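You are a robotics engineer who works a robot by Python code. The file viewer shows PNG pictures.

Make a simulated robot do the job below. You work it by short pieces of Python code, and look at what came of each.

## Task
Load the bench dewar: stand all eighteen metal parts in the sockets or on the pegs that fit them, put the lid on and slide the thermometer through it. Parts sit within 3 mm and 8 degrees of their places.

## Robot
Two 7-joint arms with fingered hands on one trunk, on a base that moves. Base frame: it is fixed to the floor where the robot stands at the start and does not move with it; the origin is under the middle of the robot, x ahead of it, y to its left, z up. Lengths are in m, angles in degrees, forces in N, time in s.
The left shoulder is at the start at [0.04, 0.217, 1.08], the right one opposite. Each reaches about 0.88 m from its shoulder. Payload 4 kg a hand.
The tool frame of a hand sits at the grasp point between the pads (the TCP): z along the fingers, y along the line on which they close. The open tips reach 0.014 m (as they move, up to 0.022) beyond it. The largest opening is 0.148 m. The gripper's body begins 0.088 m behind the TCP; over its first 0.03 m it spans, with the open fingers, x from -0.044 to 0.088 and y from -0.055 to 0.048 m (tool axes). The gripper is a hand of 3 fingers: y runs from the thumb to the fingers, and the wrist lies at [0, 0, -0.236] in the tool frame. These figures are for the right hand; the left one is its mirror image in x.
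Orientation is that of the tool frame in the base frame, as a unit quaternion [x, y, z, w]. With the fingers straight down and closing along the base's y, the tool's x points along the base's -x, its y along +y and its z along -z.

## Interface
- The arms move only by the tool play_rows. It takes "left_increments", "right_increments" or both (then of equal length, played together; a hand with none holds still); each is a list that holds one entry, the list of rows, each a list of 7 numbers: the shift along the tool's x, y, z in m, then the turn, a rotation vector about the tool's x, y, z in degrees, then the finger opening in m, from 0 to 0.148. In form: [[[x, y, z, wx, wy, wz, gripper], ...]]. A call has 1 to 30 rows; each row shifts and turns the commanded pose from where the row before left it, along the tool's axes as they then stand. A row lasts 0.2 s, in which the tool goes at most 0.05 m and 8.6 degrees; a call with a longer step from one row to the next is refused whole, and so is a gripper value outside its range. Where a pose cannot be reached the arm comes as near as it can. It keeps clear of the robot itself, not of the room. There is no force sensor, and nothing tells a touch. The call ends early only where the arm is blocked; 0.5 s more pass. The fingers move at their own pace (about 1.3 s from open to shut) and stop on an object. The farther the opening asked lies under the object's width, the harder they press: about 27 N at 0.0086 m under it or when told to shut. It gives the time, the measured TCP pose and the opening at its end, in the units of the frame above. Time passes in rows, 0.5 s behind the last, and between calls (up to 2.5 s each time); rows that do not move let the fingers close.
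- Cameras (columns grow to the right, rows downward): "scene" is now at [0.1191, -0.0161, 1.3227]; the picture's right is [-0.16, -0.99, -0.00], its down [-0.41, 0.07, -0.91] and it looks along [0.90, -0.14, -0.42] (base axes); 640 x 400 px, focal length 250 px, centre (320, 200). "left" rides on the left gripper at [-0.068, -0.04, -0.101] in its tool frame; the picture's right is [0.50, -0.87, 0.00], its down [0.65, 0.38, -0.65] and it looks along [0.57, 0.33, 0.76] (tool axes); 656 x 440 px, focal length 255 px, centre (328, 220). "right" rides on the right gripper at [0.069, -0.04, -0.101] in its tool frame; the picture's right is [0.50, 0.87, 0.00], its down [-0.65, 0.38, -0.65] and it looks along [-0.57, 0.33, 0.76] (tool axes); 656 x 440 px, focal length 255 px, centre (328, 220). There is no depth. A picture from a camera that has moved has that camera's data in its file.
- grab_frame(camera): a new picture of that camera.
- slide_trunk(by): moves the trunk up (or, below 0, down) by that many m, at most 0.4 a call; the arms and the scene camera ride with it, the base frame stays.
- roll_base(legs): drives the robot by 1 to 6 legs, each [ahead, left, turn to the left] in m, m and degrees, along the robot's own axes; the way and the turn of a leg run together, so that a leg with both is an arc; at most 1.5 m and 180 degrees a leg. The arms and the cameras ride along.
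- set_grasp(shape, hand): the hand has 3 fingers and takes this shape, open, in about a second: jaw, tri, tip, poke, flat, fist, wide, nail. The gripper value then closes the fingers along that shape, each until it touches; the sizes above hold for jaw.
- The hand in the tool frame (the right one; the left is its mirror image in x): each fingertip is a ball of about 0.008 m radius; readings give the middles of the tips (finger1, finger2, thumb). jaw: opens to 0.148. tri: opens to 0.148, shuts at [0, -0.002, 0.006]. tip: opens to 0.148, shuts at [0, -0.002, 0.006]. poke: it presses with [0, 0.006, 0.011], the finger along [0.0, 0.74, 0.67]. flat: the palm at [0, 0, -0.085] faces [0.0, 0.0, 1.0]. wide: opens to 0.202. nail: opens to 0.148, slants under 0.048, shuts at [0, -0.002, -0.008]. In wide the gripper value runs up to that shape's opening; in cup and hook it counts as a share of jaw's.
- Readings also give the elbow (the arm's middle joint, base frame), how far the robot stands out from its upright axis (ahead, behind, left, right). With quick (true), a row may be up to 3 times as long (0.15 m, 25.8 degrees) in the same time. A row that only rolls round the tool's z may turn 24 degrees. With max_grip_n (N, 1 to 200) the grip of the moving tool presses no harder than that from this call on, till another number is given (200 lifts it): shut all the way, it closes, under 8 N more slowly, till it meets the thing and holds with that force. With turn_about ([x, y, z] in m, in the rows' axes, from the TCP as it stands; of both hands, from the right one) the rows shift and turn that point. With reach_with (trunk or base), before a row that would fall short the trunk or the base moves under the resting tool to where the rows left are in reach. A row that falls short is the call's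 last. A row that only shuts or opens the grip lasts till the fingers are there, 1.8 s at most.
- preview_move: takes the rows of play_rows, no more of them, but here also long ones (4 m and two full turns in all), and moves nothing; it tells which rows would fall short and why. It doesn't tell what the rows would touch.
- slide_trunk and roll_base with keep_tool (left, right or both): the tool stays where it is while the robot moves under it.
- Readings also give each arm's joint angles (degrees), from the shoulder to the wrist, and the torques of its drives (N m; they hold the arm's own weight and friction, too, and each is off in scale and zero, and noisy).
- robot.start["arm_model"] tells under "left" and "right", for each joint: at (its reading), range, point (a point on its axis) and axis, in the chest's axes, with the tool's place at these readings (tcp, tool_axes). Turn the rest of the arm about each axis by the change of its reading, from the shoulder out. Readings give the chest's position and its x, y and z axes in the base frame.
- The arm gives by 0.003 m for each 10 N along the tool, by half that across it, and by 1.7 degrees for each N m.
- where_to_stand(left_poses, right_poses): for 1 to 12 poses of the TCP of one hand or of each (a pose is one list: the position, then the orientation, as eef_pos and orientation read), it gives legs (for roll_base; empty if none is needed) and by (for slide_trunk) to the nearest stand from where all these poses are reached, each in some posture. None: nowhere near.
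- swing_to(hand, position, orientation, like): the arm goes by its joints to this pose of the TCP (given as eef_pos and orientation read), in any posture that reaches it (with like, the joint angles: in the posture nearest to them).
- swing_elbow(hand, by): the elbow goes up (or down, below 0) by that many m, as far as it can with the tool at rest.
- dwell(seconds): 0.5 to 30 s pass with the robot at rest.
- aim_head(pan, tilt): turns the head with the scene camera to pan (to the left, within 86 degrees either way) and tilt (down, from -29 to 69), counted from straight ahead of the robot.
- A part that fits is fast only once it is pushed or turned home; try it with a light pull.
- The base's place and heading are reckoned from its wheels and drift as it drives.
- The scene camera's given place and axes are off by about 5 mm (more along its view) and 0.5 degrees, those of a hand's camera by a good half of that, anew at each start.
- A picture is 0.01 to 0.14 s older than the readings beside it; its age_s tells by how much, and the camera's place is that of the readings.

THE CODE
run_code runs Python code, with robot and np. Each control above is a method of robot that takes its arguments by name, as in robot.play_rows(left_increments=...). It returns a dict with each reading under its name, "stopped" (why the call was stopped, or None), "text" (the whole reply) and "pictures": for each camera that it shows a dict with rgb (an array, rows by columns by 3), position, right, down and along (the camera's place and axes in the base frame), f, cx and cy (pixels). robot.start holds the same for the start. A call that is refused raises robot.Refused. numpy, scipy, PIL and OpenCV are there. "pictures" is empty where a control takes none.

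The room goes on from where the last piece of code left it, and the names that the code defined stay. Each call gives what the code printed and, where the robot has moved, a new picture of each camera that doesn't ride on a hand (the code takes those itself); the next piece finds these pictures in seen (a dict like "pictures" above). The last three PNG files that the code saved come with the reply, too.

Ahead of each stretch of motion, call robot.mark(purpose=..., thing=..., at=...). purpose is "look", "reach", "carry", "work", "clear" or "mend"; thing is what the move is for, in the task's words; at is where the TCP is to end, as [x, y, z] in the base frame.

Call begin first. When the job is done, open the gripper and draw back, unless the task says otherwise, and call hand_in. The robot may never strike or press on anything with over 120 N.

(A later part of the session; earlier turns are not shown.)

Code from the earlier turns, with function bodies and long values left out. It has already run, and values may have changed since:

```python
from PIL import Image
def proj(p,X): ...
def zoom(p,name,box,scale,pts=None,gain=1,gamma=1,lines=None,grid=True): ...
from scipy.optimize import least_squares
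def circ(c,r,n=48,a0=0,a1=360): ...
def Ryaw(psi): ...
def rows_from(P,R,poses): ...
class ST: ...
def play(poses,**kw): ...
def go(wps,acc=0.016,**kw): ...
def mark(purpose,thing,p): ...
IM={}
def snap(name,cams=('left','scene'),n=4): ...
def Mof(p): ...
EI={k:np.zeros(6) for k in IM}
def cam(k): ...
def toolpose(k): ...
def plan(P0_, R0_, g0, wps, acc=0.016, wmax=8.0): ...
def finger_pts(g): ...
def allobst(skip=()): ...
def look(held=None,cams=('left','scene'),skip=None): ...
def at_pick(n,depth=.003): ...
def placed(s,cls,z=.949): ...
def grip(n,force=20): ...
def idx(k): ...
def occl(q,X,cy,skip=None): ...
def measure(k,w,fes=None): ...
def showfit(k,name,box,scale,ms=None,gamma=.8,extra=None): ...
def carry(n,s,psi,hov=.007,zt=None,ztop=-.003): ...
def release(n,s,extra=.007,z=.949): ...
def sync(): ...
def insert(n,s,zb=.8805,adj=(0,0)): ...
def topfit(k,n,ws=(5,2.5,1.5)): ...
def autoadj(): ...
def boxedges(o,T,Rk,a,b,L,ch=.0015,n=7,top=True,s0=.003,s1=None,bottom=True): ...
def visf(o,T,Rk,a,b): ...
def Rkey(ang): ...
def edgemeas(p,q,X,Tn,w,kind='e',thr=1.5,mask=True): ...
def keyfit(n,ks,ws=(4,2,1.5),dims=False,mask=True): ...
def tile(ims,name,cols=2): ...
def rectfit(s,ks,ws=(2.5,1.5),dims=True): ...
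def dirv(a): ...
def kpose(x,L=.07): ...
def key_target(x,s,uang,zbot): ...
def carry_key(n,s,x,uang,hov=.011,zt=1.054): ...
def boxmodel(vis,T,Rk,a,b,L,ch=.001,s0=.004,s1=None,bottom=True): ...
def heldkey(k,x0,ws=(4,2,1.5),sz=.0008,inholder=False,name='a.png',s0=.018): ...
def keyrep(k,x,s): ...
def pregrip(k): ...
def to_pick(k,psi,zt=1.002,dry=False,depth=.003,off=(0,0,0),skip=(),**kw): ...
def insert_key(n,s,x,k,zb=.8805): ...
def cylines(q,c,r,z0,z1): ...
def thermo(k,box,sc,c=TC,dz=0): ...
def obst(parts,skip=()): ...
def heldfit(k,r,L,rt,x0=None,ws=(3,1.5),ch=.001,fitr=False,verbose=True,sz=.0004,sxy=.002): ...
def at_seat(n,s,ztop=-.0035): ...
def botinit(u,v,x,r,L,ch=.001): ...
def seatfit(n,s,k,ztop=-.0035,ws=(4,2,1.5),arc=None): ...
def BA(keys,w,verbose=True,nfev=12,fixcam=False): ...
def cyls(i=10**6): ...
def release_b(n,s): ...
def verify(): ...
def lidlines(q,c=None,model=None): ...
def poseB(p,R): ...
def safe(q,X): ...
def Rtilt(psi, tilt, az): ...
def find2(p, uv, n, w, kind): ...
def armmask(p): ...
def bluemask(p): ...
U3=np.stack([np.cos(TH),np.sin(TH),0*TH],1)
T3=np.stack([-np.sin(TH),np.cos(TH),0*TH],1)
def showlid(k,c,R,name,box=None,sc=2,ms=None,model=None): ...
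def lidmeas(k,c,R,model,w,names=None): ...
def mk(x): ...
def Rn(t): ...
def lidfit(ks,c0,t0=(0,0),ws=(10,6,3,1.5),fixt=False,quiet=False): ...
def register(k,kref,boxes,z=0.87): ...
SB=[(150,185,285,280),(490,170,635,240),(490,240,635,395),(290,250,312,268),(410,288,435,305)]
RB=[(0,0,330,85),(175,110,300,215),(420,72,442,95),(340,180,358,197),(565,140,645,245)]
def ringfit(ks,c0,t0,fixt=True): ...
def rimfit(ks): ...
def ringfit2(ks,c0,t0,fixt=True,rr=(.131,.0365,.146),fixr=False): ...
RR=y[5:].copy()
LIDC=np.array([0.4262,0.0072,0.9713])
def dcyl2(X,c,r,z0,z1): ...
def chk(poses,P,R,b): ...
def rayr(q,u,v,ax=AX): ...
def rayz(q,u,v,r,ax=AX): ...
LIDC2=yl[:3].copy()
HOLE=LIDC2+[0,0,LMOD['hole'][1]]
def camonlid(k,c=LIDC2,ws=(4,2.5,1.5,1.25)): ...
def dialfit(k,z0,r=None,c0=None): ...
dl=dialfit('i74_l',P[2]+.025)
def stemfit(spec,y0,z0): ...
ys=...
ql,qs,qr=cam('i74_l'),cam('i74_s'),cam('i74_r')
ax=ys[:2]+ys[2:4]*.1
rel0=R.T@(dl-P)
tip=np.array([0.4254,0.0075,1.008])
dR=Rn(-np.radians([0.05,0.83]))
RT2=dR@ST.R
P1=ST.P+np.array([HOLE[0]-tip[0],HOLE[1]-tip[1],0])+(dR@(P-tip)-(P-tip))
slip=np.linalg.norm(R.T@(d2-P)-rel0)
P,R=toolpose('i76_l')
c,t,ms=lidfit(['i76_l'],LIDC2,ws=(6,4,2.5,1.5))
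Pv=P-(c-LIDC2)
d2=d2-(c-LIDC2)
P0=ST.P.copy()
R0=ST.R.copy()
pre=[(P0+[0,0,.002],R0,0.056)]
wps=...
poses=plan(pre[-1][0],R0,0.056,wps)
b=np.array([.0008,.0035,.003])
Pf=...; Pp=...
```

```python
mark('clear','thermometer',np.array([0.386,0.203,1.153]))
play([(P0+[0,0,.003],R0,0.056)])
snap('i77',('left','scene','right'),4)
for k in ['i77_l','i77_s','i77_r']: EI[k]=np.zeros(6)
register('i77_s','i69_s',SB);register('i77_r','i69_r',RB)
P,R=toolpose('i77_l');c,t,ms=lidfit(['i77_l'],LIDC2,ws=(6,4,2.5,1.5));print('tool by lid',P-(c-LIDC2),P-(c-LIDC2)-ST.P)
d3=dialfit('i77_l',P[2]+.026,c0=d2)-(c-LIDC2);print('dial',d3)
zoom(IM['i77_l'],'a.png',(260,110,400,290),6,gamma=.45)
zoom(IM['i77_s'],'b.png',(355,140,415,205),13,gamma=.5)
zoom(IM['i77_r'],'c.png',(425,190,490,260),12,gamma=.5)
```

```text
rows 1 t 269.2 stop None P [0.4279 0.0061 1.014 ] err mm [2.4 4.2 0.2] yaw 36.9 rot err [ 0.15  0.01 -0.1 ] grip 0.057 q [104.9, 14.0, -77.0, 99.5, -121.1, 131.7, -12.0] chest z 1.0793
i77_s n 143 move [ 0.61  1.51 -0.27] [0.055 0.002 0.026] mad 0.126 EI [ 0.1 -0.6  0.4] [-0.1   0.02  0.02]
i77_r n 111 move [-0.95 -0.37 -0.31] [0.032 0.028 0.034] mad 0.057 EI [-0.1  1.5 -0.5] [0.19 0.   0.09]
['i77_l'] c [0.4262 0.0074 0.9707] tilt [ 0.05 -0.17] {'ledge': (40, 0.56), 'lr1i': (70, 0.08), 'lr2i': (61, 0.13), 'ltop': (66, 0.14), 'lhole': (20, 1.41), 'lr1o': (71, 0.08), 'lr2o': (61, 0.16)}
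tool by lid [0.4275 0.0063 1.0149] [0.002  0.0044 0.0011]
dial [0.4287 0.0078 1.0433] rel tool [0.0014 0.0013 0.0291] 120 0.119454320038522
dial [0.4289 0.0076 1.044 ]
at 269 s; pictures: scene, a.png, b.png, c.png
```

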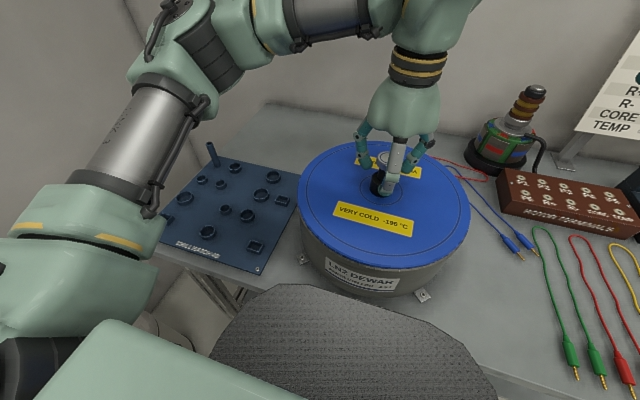

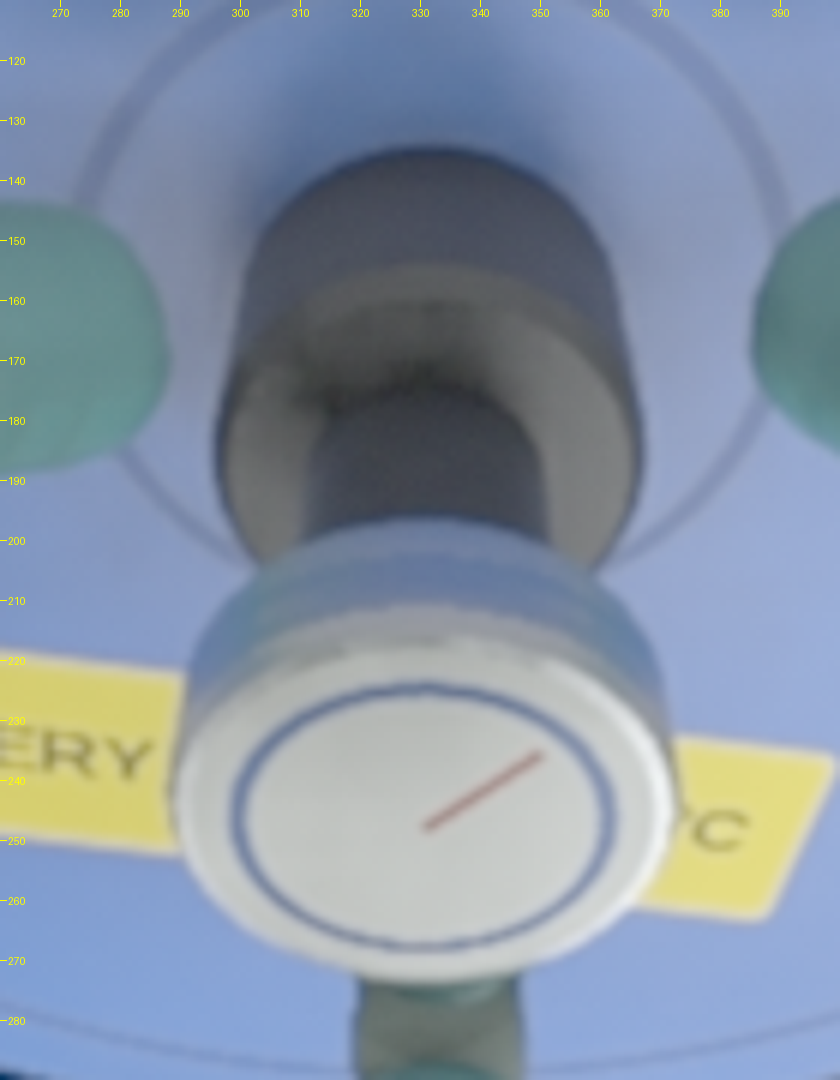

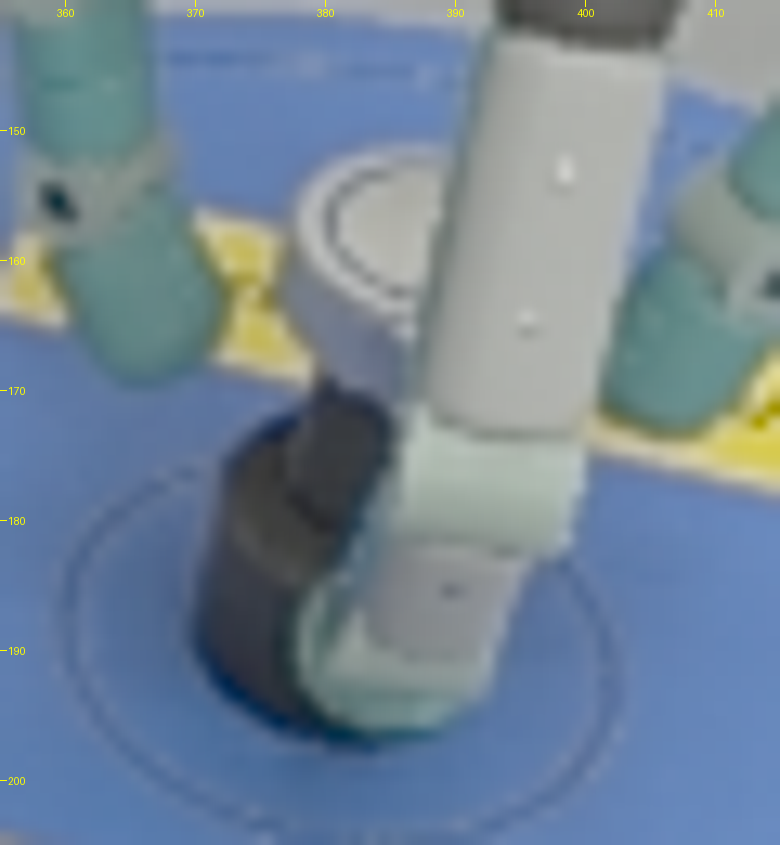

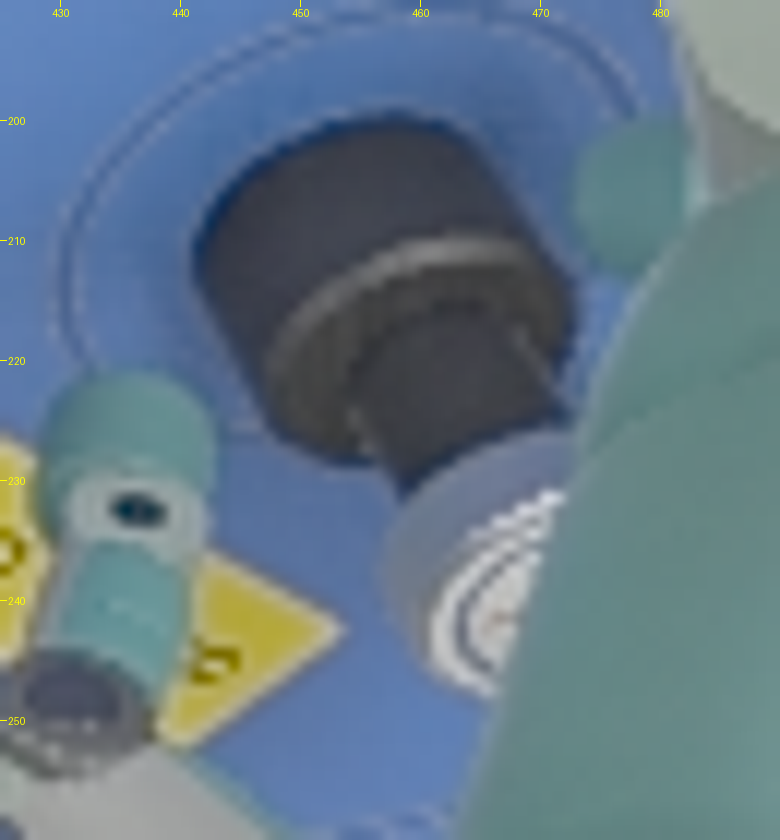

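```python
camonlid('i77_l',ws=(2.5,)) if False else None
def shift(k,dx):
    M=Mof(IM[k]);EI[k][:3]+=M.T@dx
shift('i77_l',-(c-LIDC2))
y=np.array([0.427,0.0075,1.042,.0122])
for w in (3,2,1.25):
    ms=[]
    for k in ['i77_l','i77_s','i77_r']:
        q=cam(k);X=y[:3]+U3*y[3];uv=proj(q,X);d=proj(q,X+T3*1e-4)-uv;d/=np.linalg.norm(d,axis=1)[:,None];n=np.stack([d[:,1],-d[:,0]],1)
        o,s=find2(IM[k],uv,n,w if k[-1]=='l' else min(w,1.5),'d');m=uv+n*o[:,None];ok=(s>6)&~armmask(IM[k])[m[:,1].astype(int),m[:,0].astype(int)]
        if k[-1]=='s': ok&=m[:,0]<387
        if k[-1]=='r': ok&=m[:,0]<467
        ms.append((q,U3[ok],m[ok],n[ok]))
    def g(y):
        d=np.concatenate([((proj(q,y[:3]+u*y[3])-uv)*n).sum(1) for q,u,uv,n in ms])/.3;return np.sign(d)*np.sqrt(np.log1p(d*d))
    y=least_squares(g,y,x_scale=1e-3).x
print('dial',y.round(4),[len(m[1]) for m in ms],'over knob',y[2]-HOLE[2])
ims=[]
for k,box in (('i77_l',(285,135,375,225)),('i77_r',(440,200,480,240)),('i77_s',(365,150,405,190))):
    q=cam(k);L=[proj(q,circ(HOLE,.0102)),(proj(q,circ(HOLE,.0179)),'cyan'),(proj(q,circ(y[:3],y[3])),'yellow')]
    ims.append(zoom(IM[k],None,box,600/(box[2]-box[0]),gamma=.45,lines=L))
tile(ims,'a.png',3)
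```

```text
dial [0.4258 0.0073 1.041  0.0127] [120, 52, 36] over knob 0.04216684762897449
at 269 s; pictures: a.png
```

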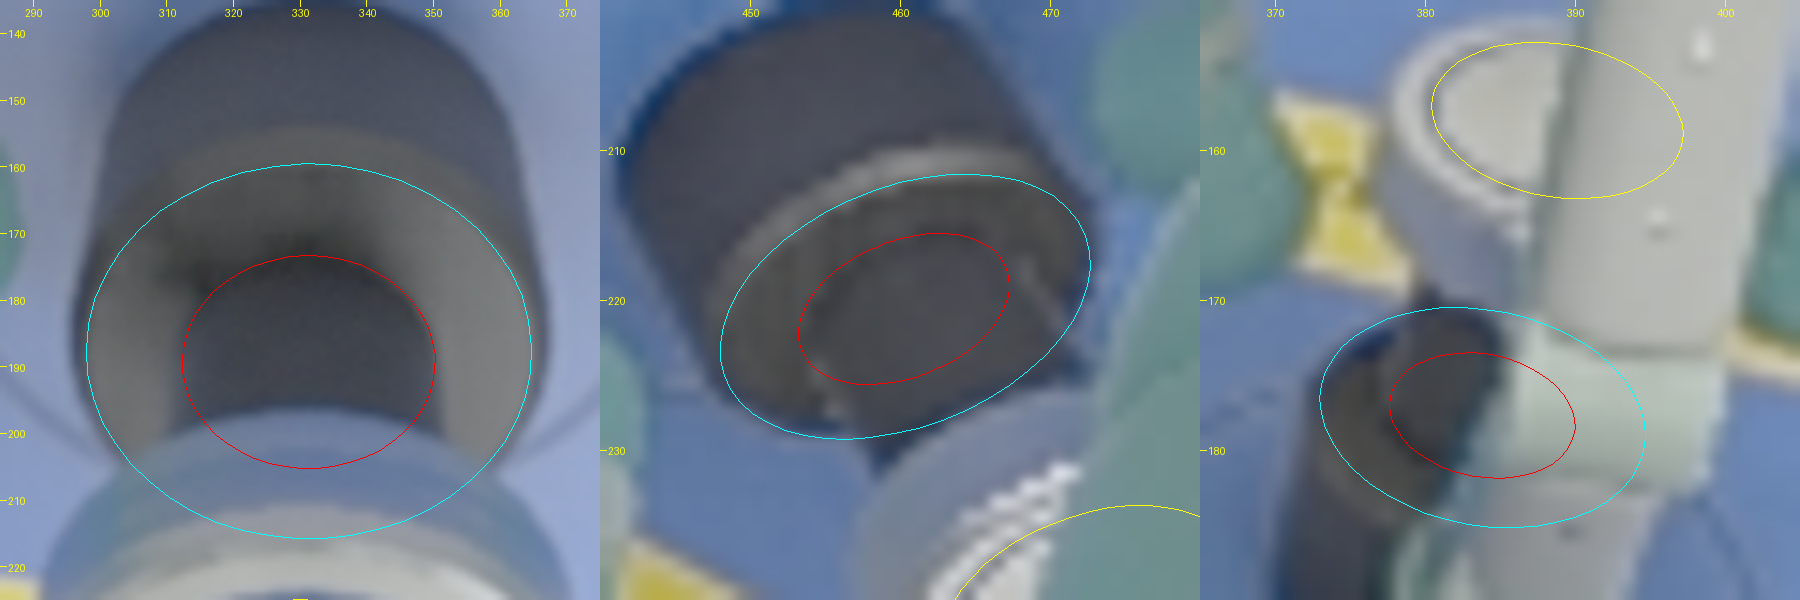

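```python
mark('clear','thermometer',np.array([0.386,0.203,1.153]))
wps=[dict(p=P0+[-.001,0,.055],v=.02,b=.004),dict(p=P0+[-.003,.01,.095],v=.03,b=.025),dict(p=[0.385,0.20,1.15],R=Ryaw(30),g=0.10,gat=.15,v=.04)]
go(wps)
snap('i78',('left','scene','right'),4)
for k in ['i78_l','i78_s','i78_r']: EI[k]=np.zeros(6)
register('i78_s','i69_s',SB[1:]);register('i78_r','i69_r',RB)
yl,_=ringfit2(['i78_s','i78_r'],LIDC,(0,0),False,rr=RR,fixr=True)
q=cam('i78_s')
zoom(IM['i78_s'],'a.png',(280,120,500,310),6,gamma=.7,lines=[proj(q,circ(y[:3],y[3]))])
tile([Image.fromarray(np.asarray(IM[k]['rgb']).astype('uint8')) for k in ('i0_s','i78_s','i1_r','i78_r')],'b.png')
zoom(IM['i78_l'],'c.png',(0,0,656,440),2,gamma=.8)
```

```text
rows 11 t 271.9 stop None P [0.3874 0.204  1.1509] err mm [2.4 4.  0.9] yaw 29.9 rot err [-0.2  -0.11 -0.1 ] grip 0.0984 q [128.9, 41.4, -85.1, 101.6, -111.8, 146.0, -49.8] chest z 1.0797
i78_s n 107 move [-0.79  0.89 -1.2 ] [ 0.054  0.034 -0.008] mad 0.056 EI [ 0.1 -0.9  0.2] [-0.12 -0.    0.02]
i78_r n 111 move [ 0.29 -0.54 -0.15] [-0.042  0.005  0.014] mad 0.044 EI [ 1.4  0.5 -0.1] [ 0.07 -0.09  0.03]
['i78_s', 'i78_r'] c [0.4261 0.0073 0.9714] tilt [ 0.11 -0.05] r [0.1305 0.0363 0.146 ] {'sr2': (83, 0.03, 0.04), 'sr1': (91, -0.02, 0.08), 'sedge': (70, 0.2, 0.25), 'rr2': (50, -0.05, 0.09), 'rr1': (94, -0.02, 0.06), 'redge': (42, -0.01, 0.17)}
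at 272 s; pictures: scene, a.png, b.png, c.png
```

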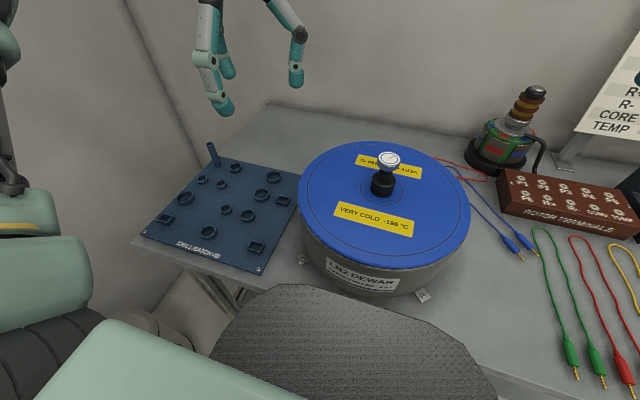

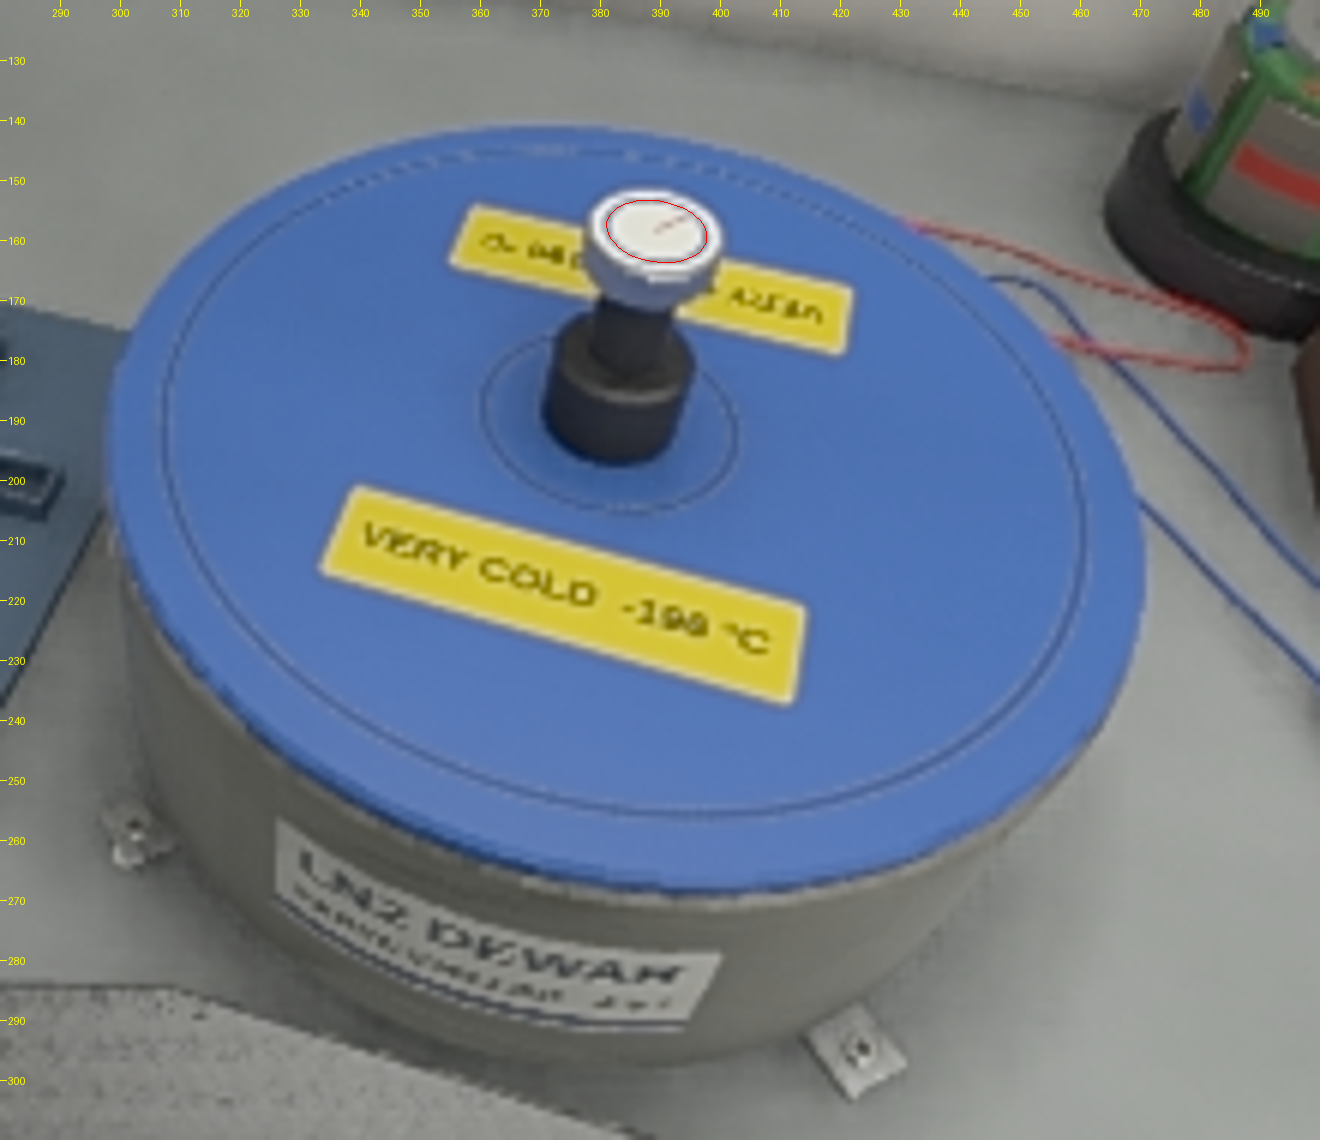

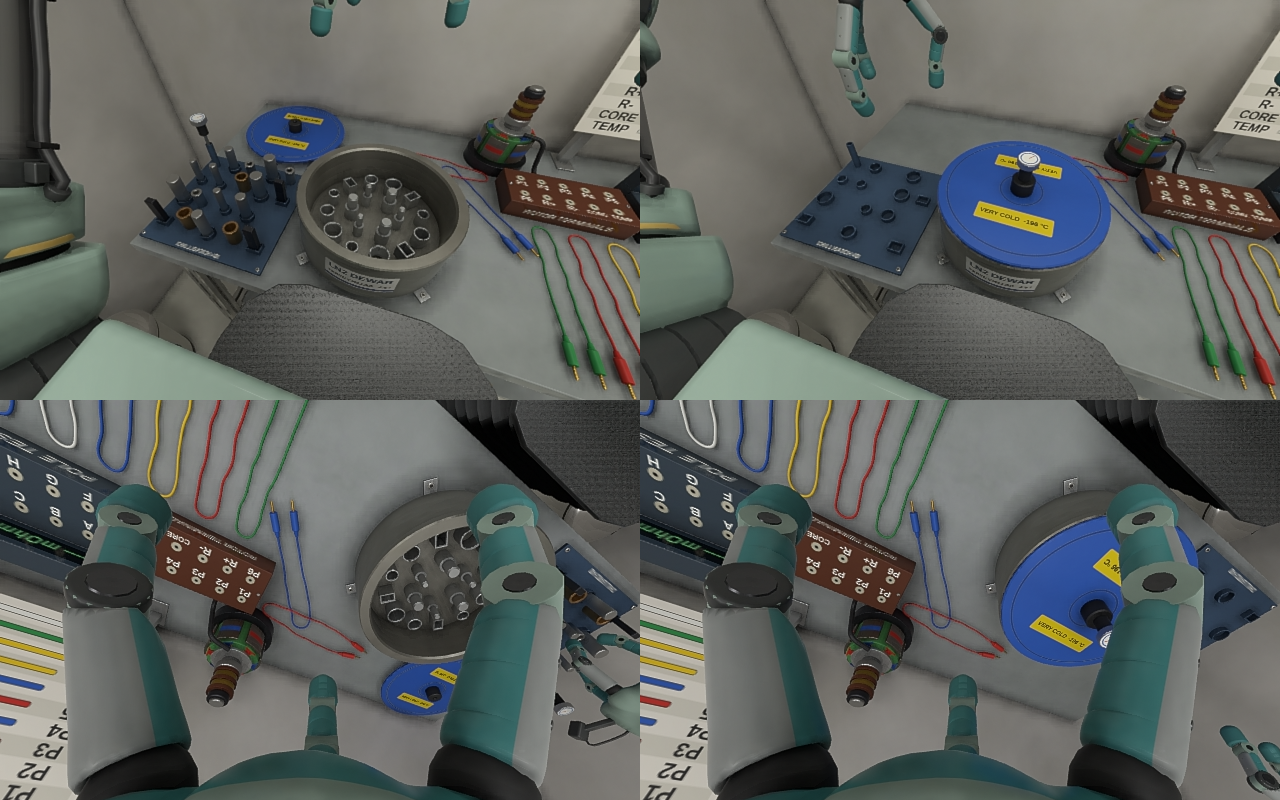

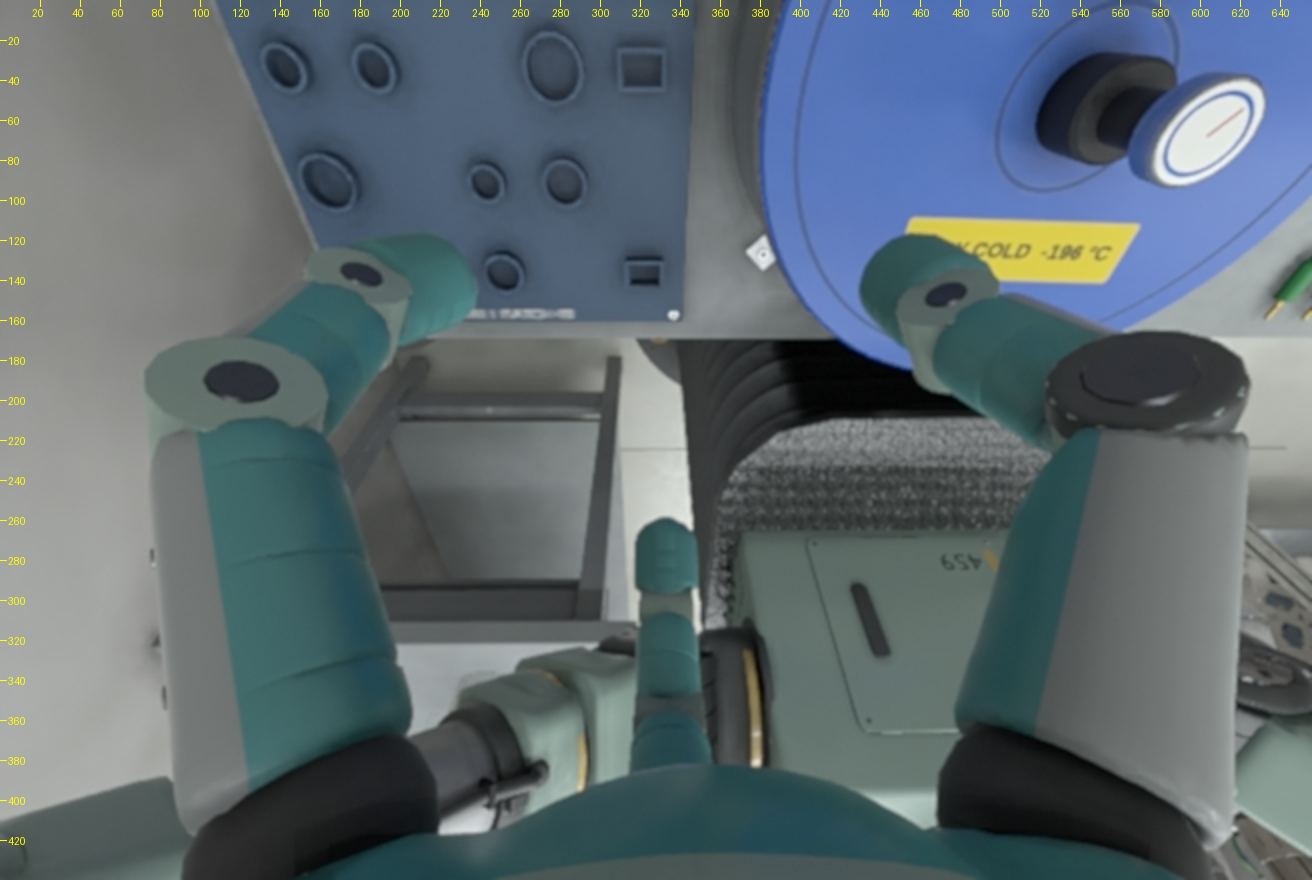

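Request:
hand_in()

```text
Handed in.
```

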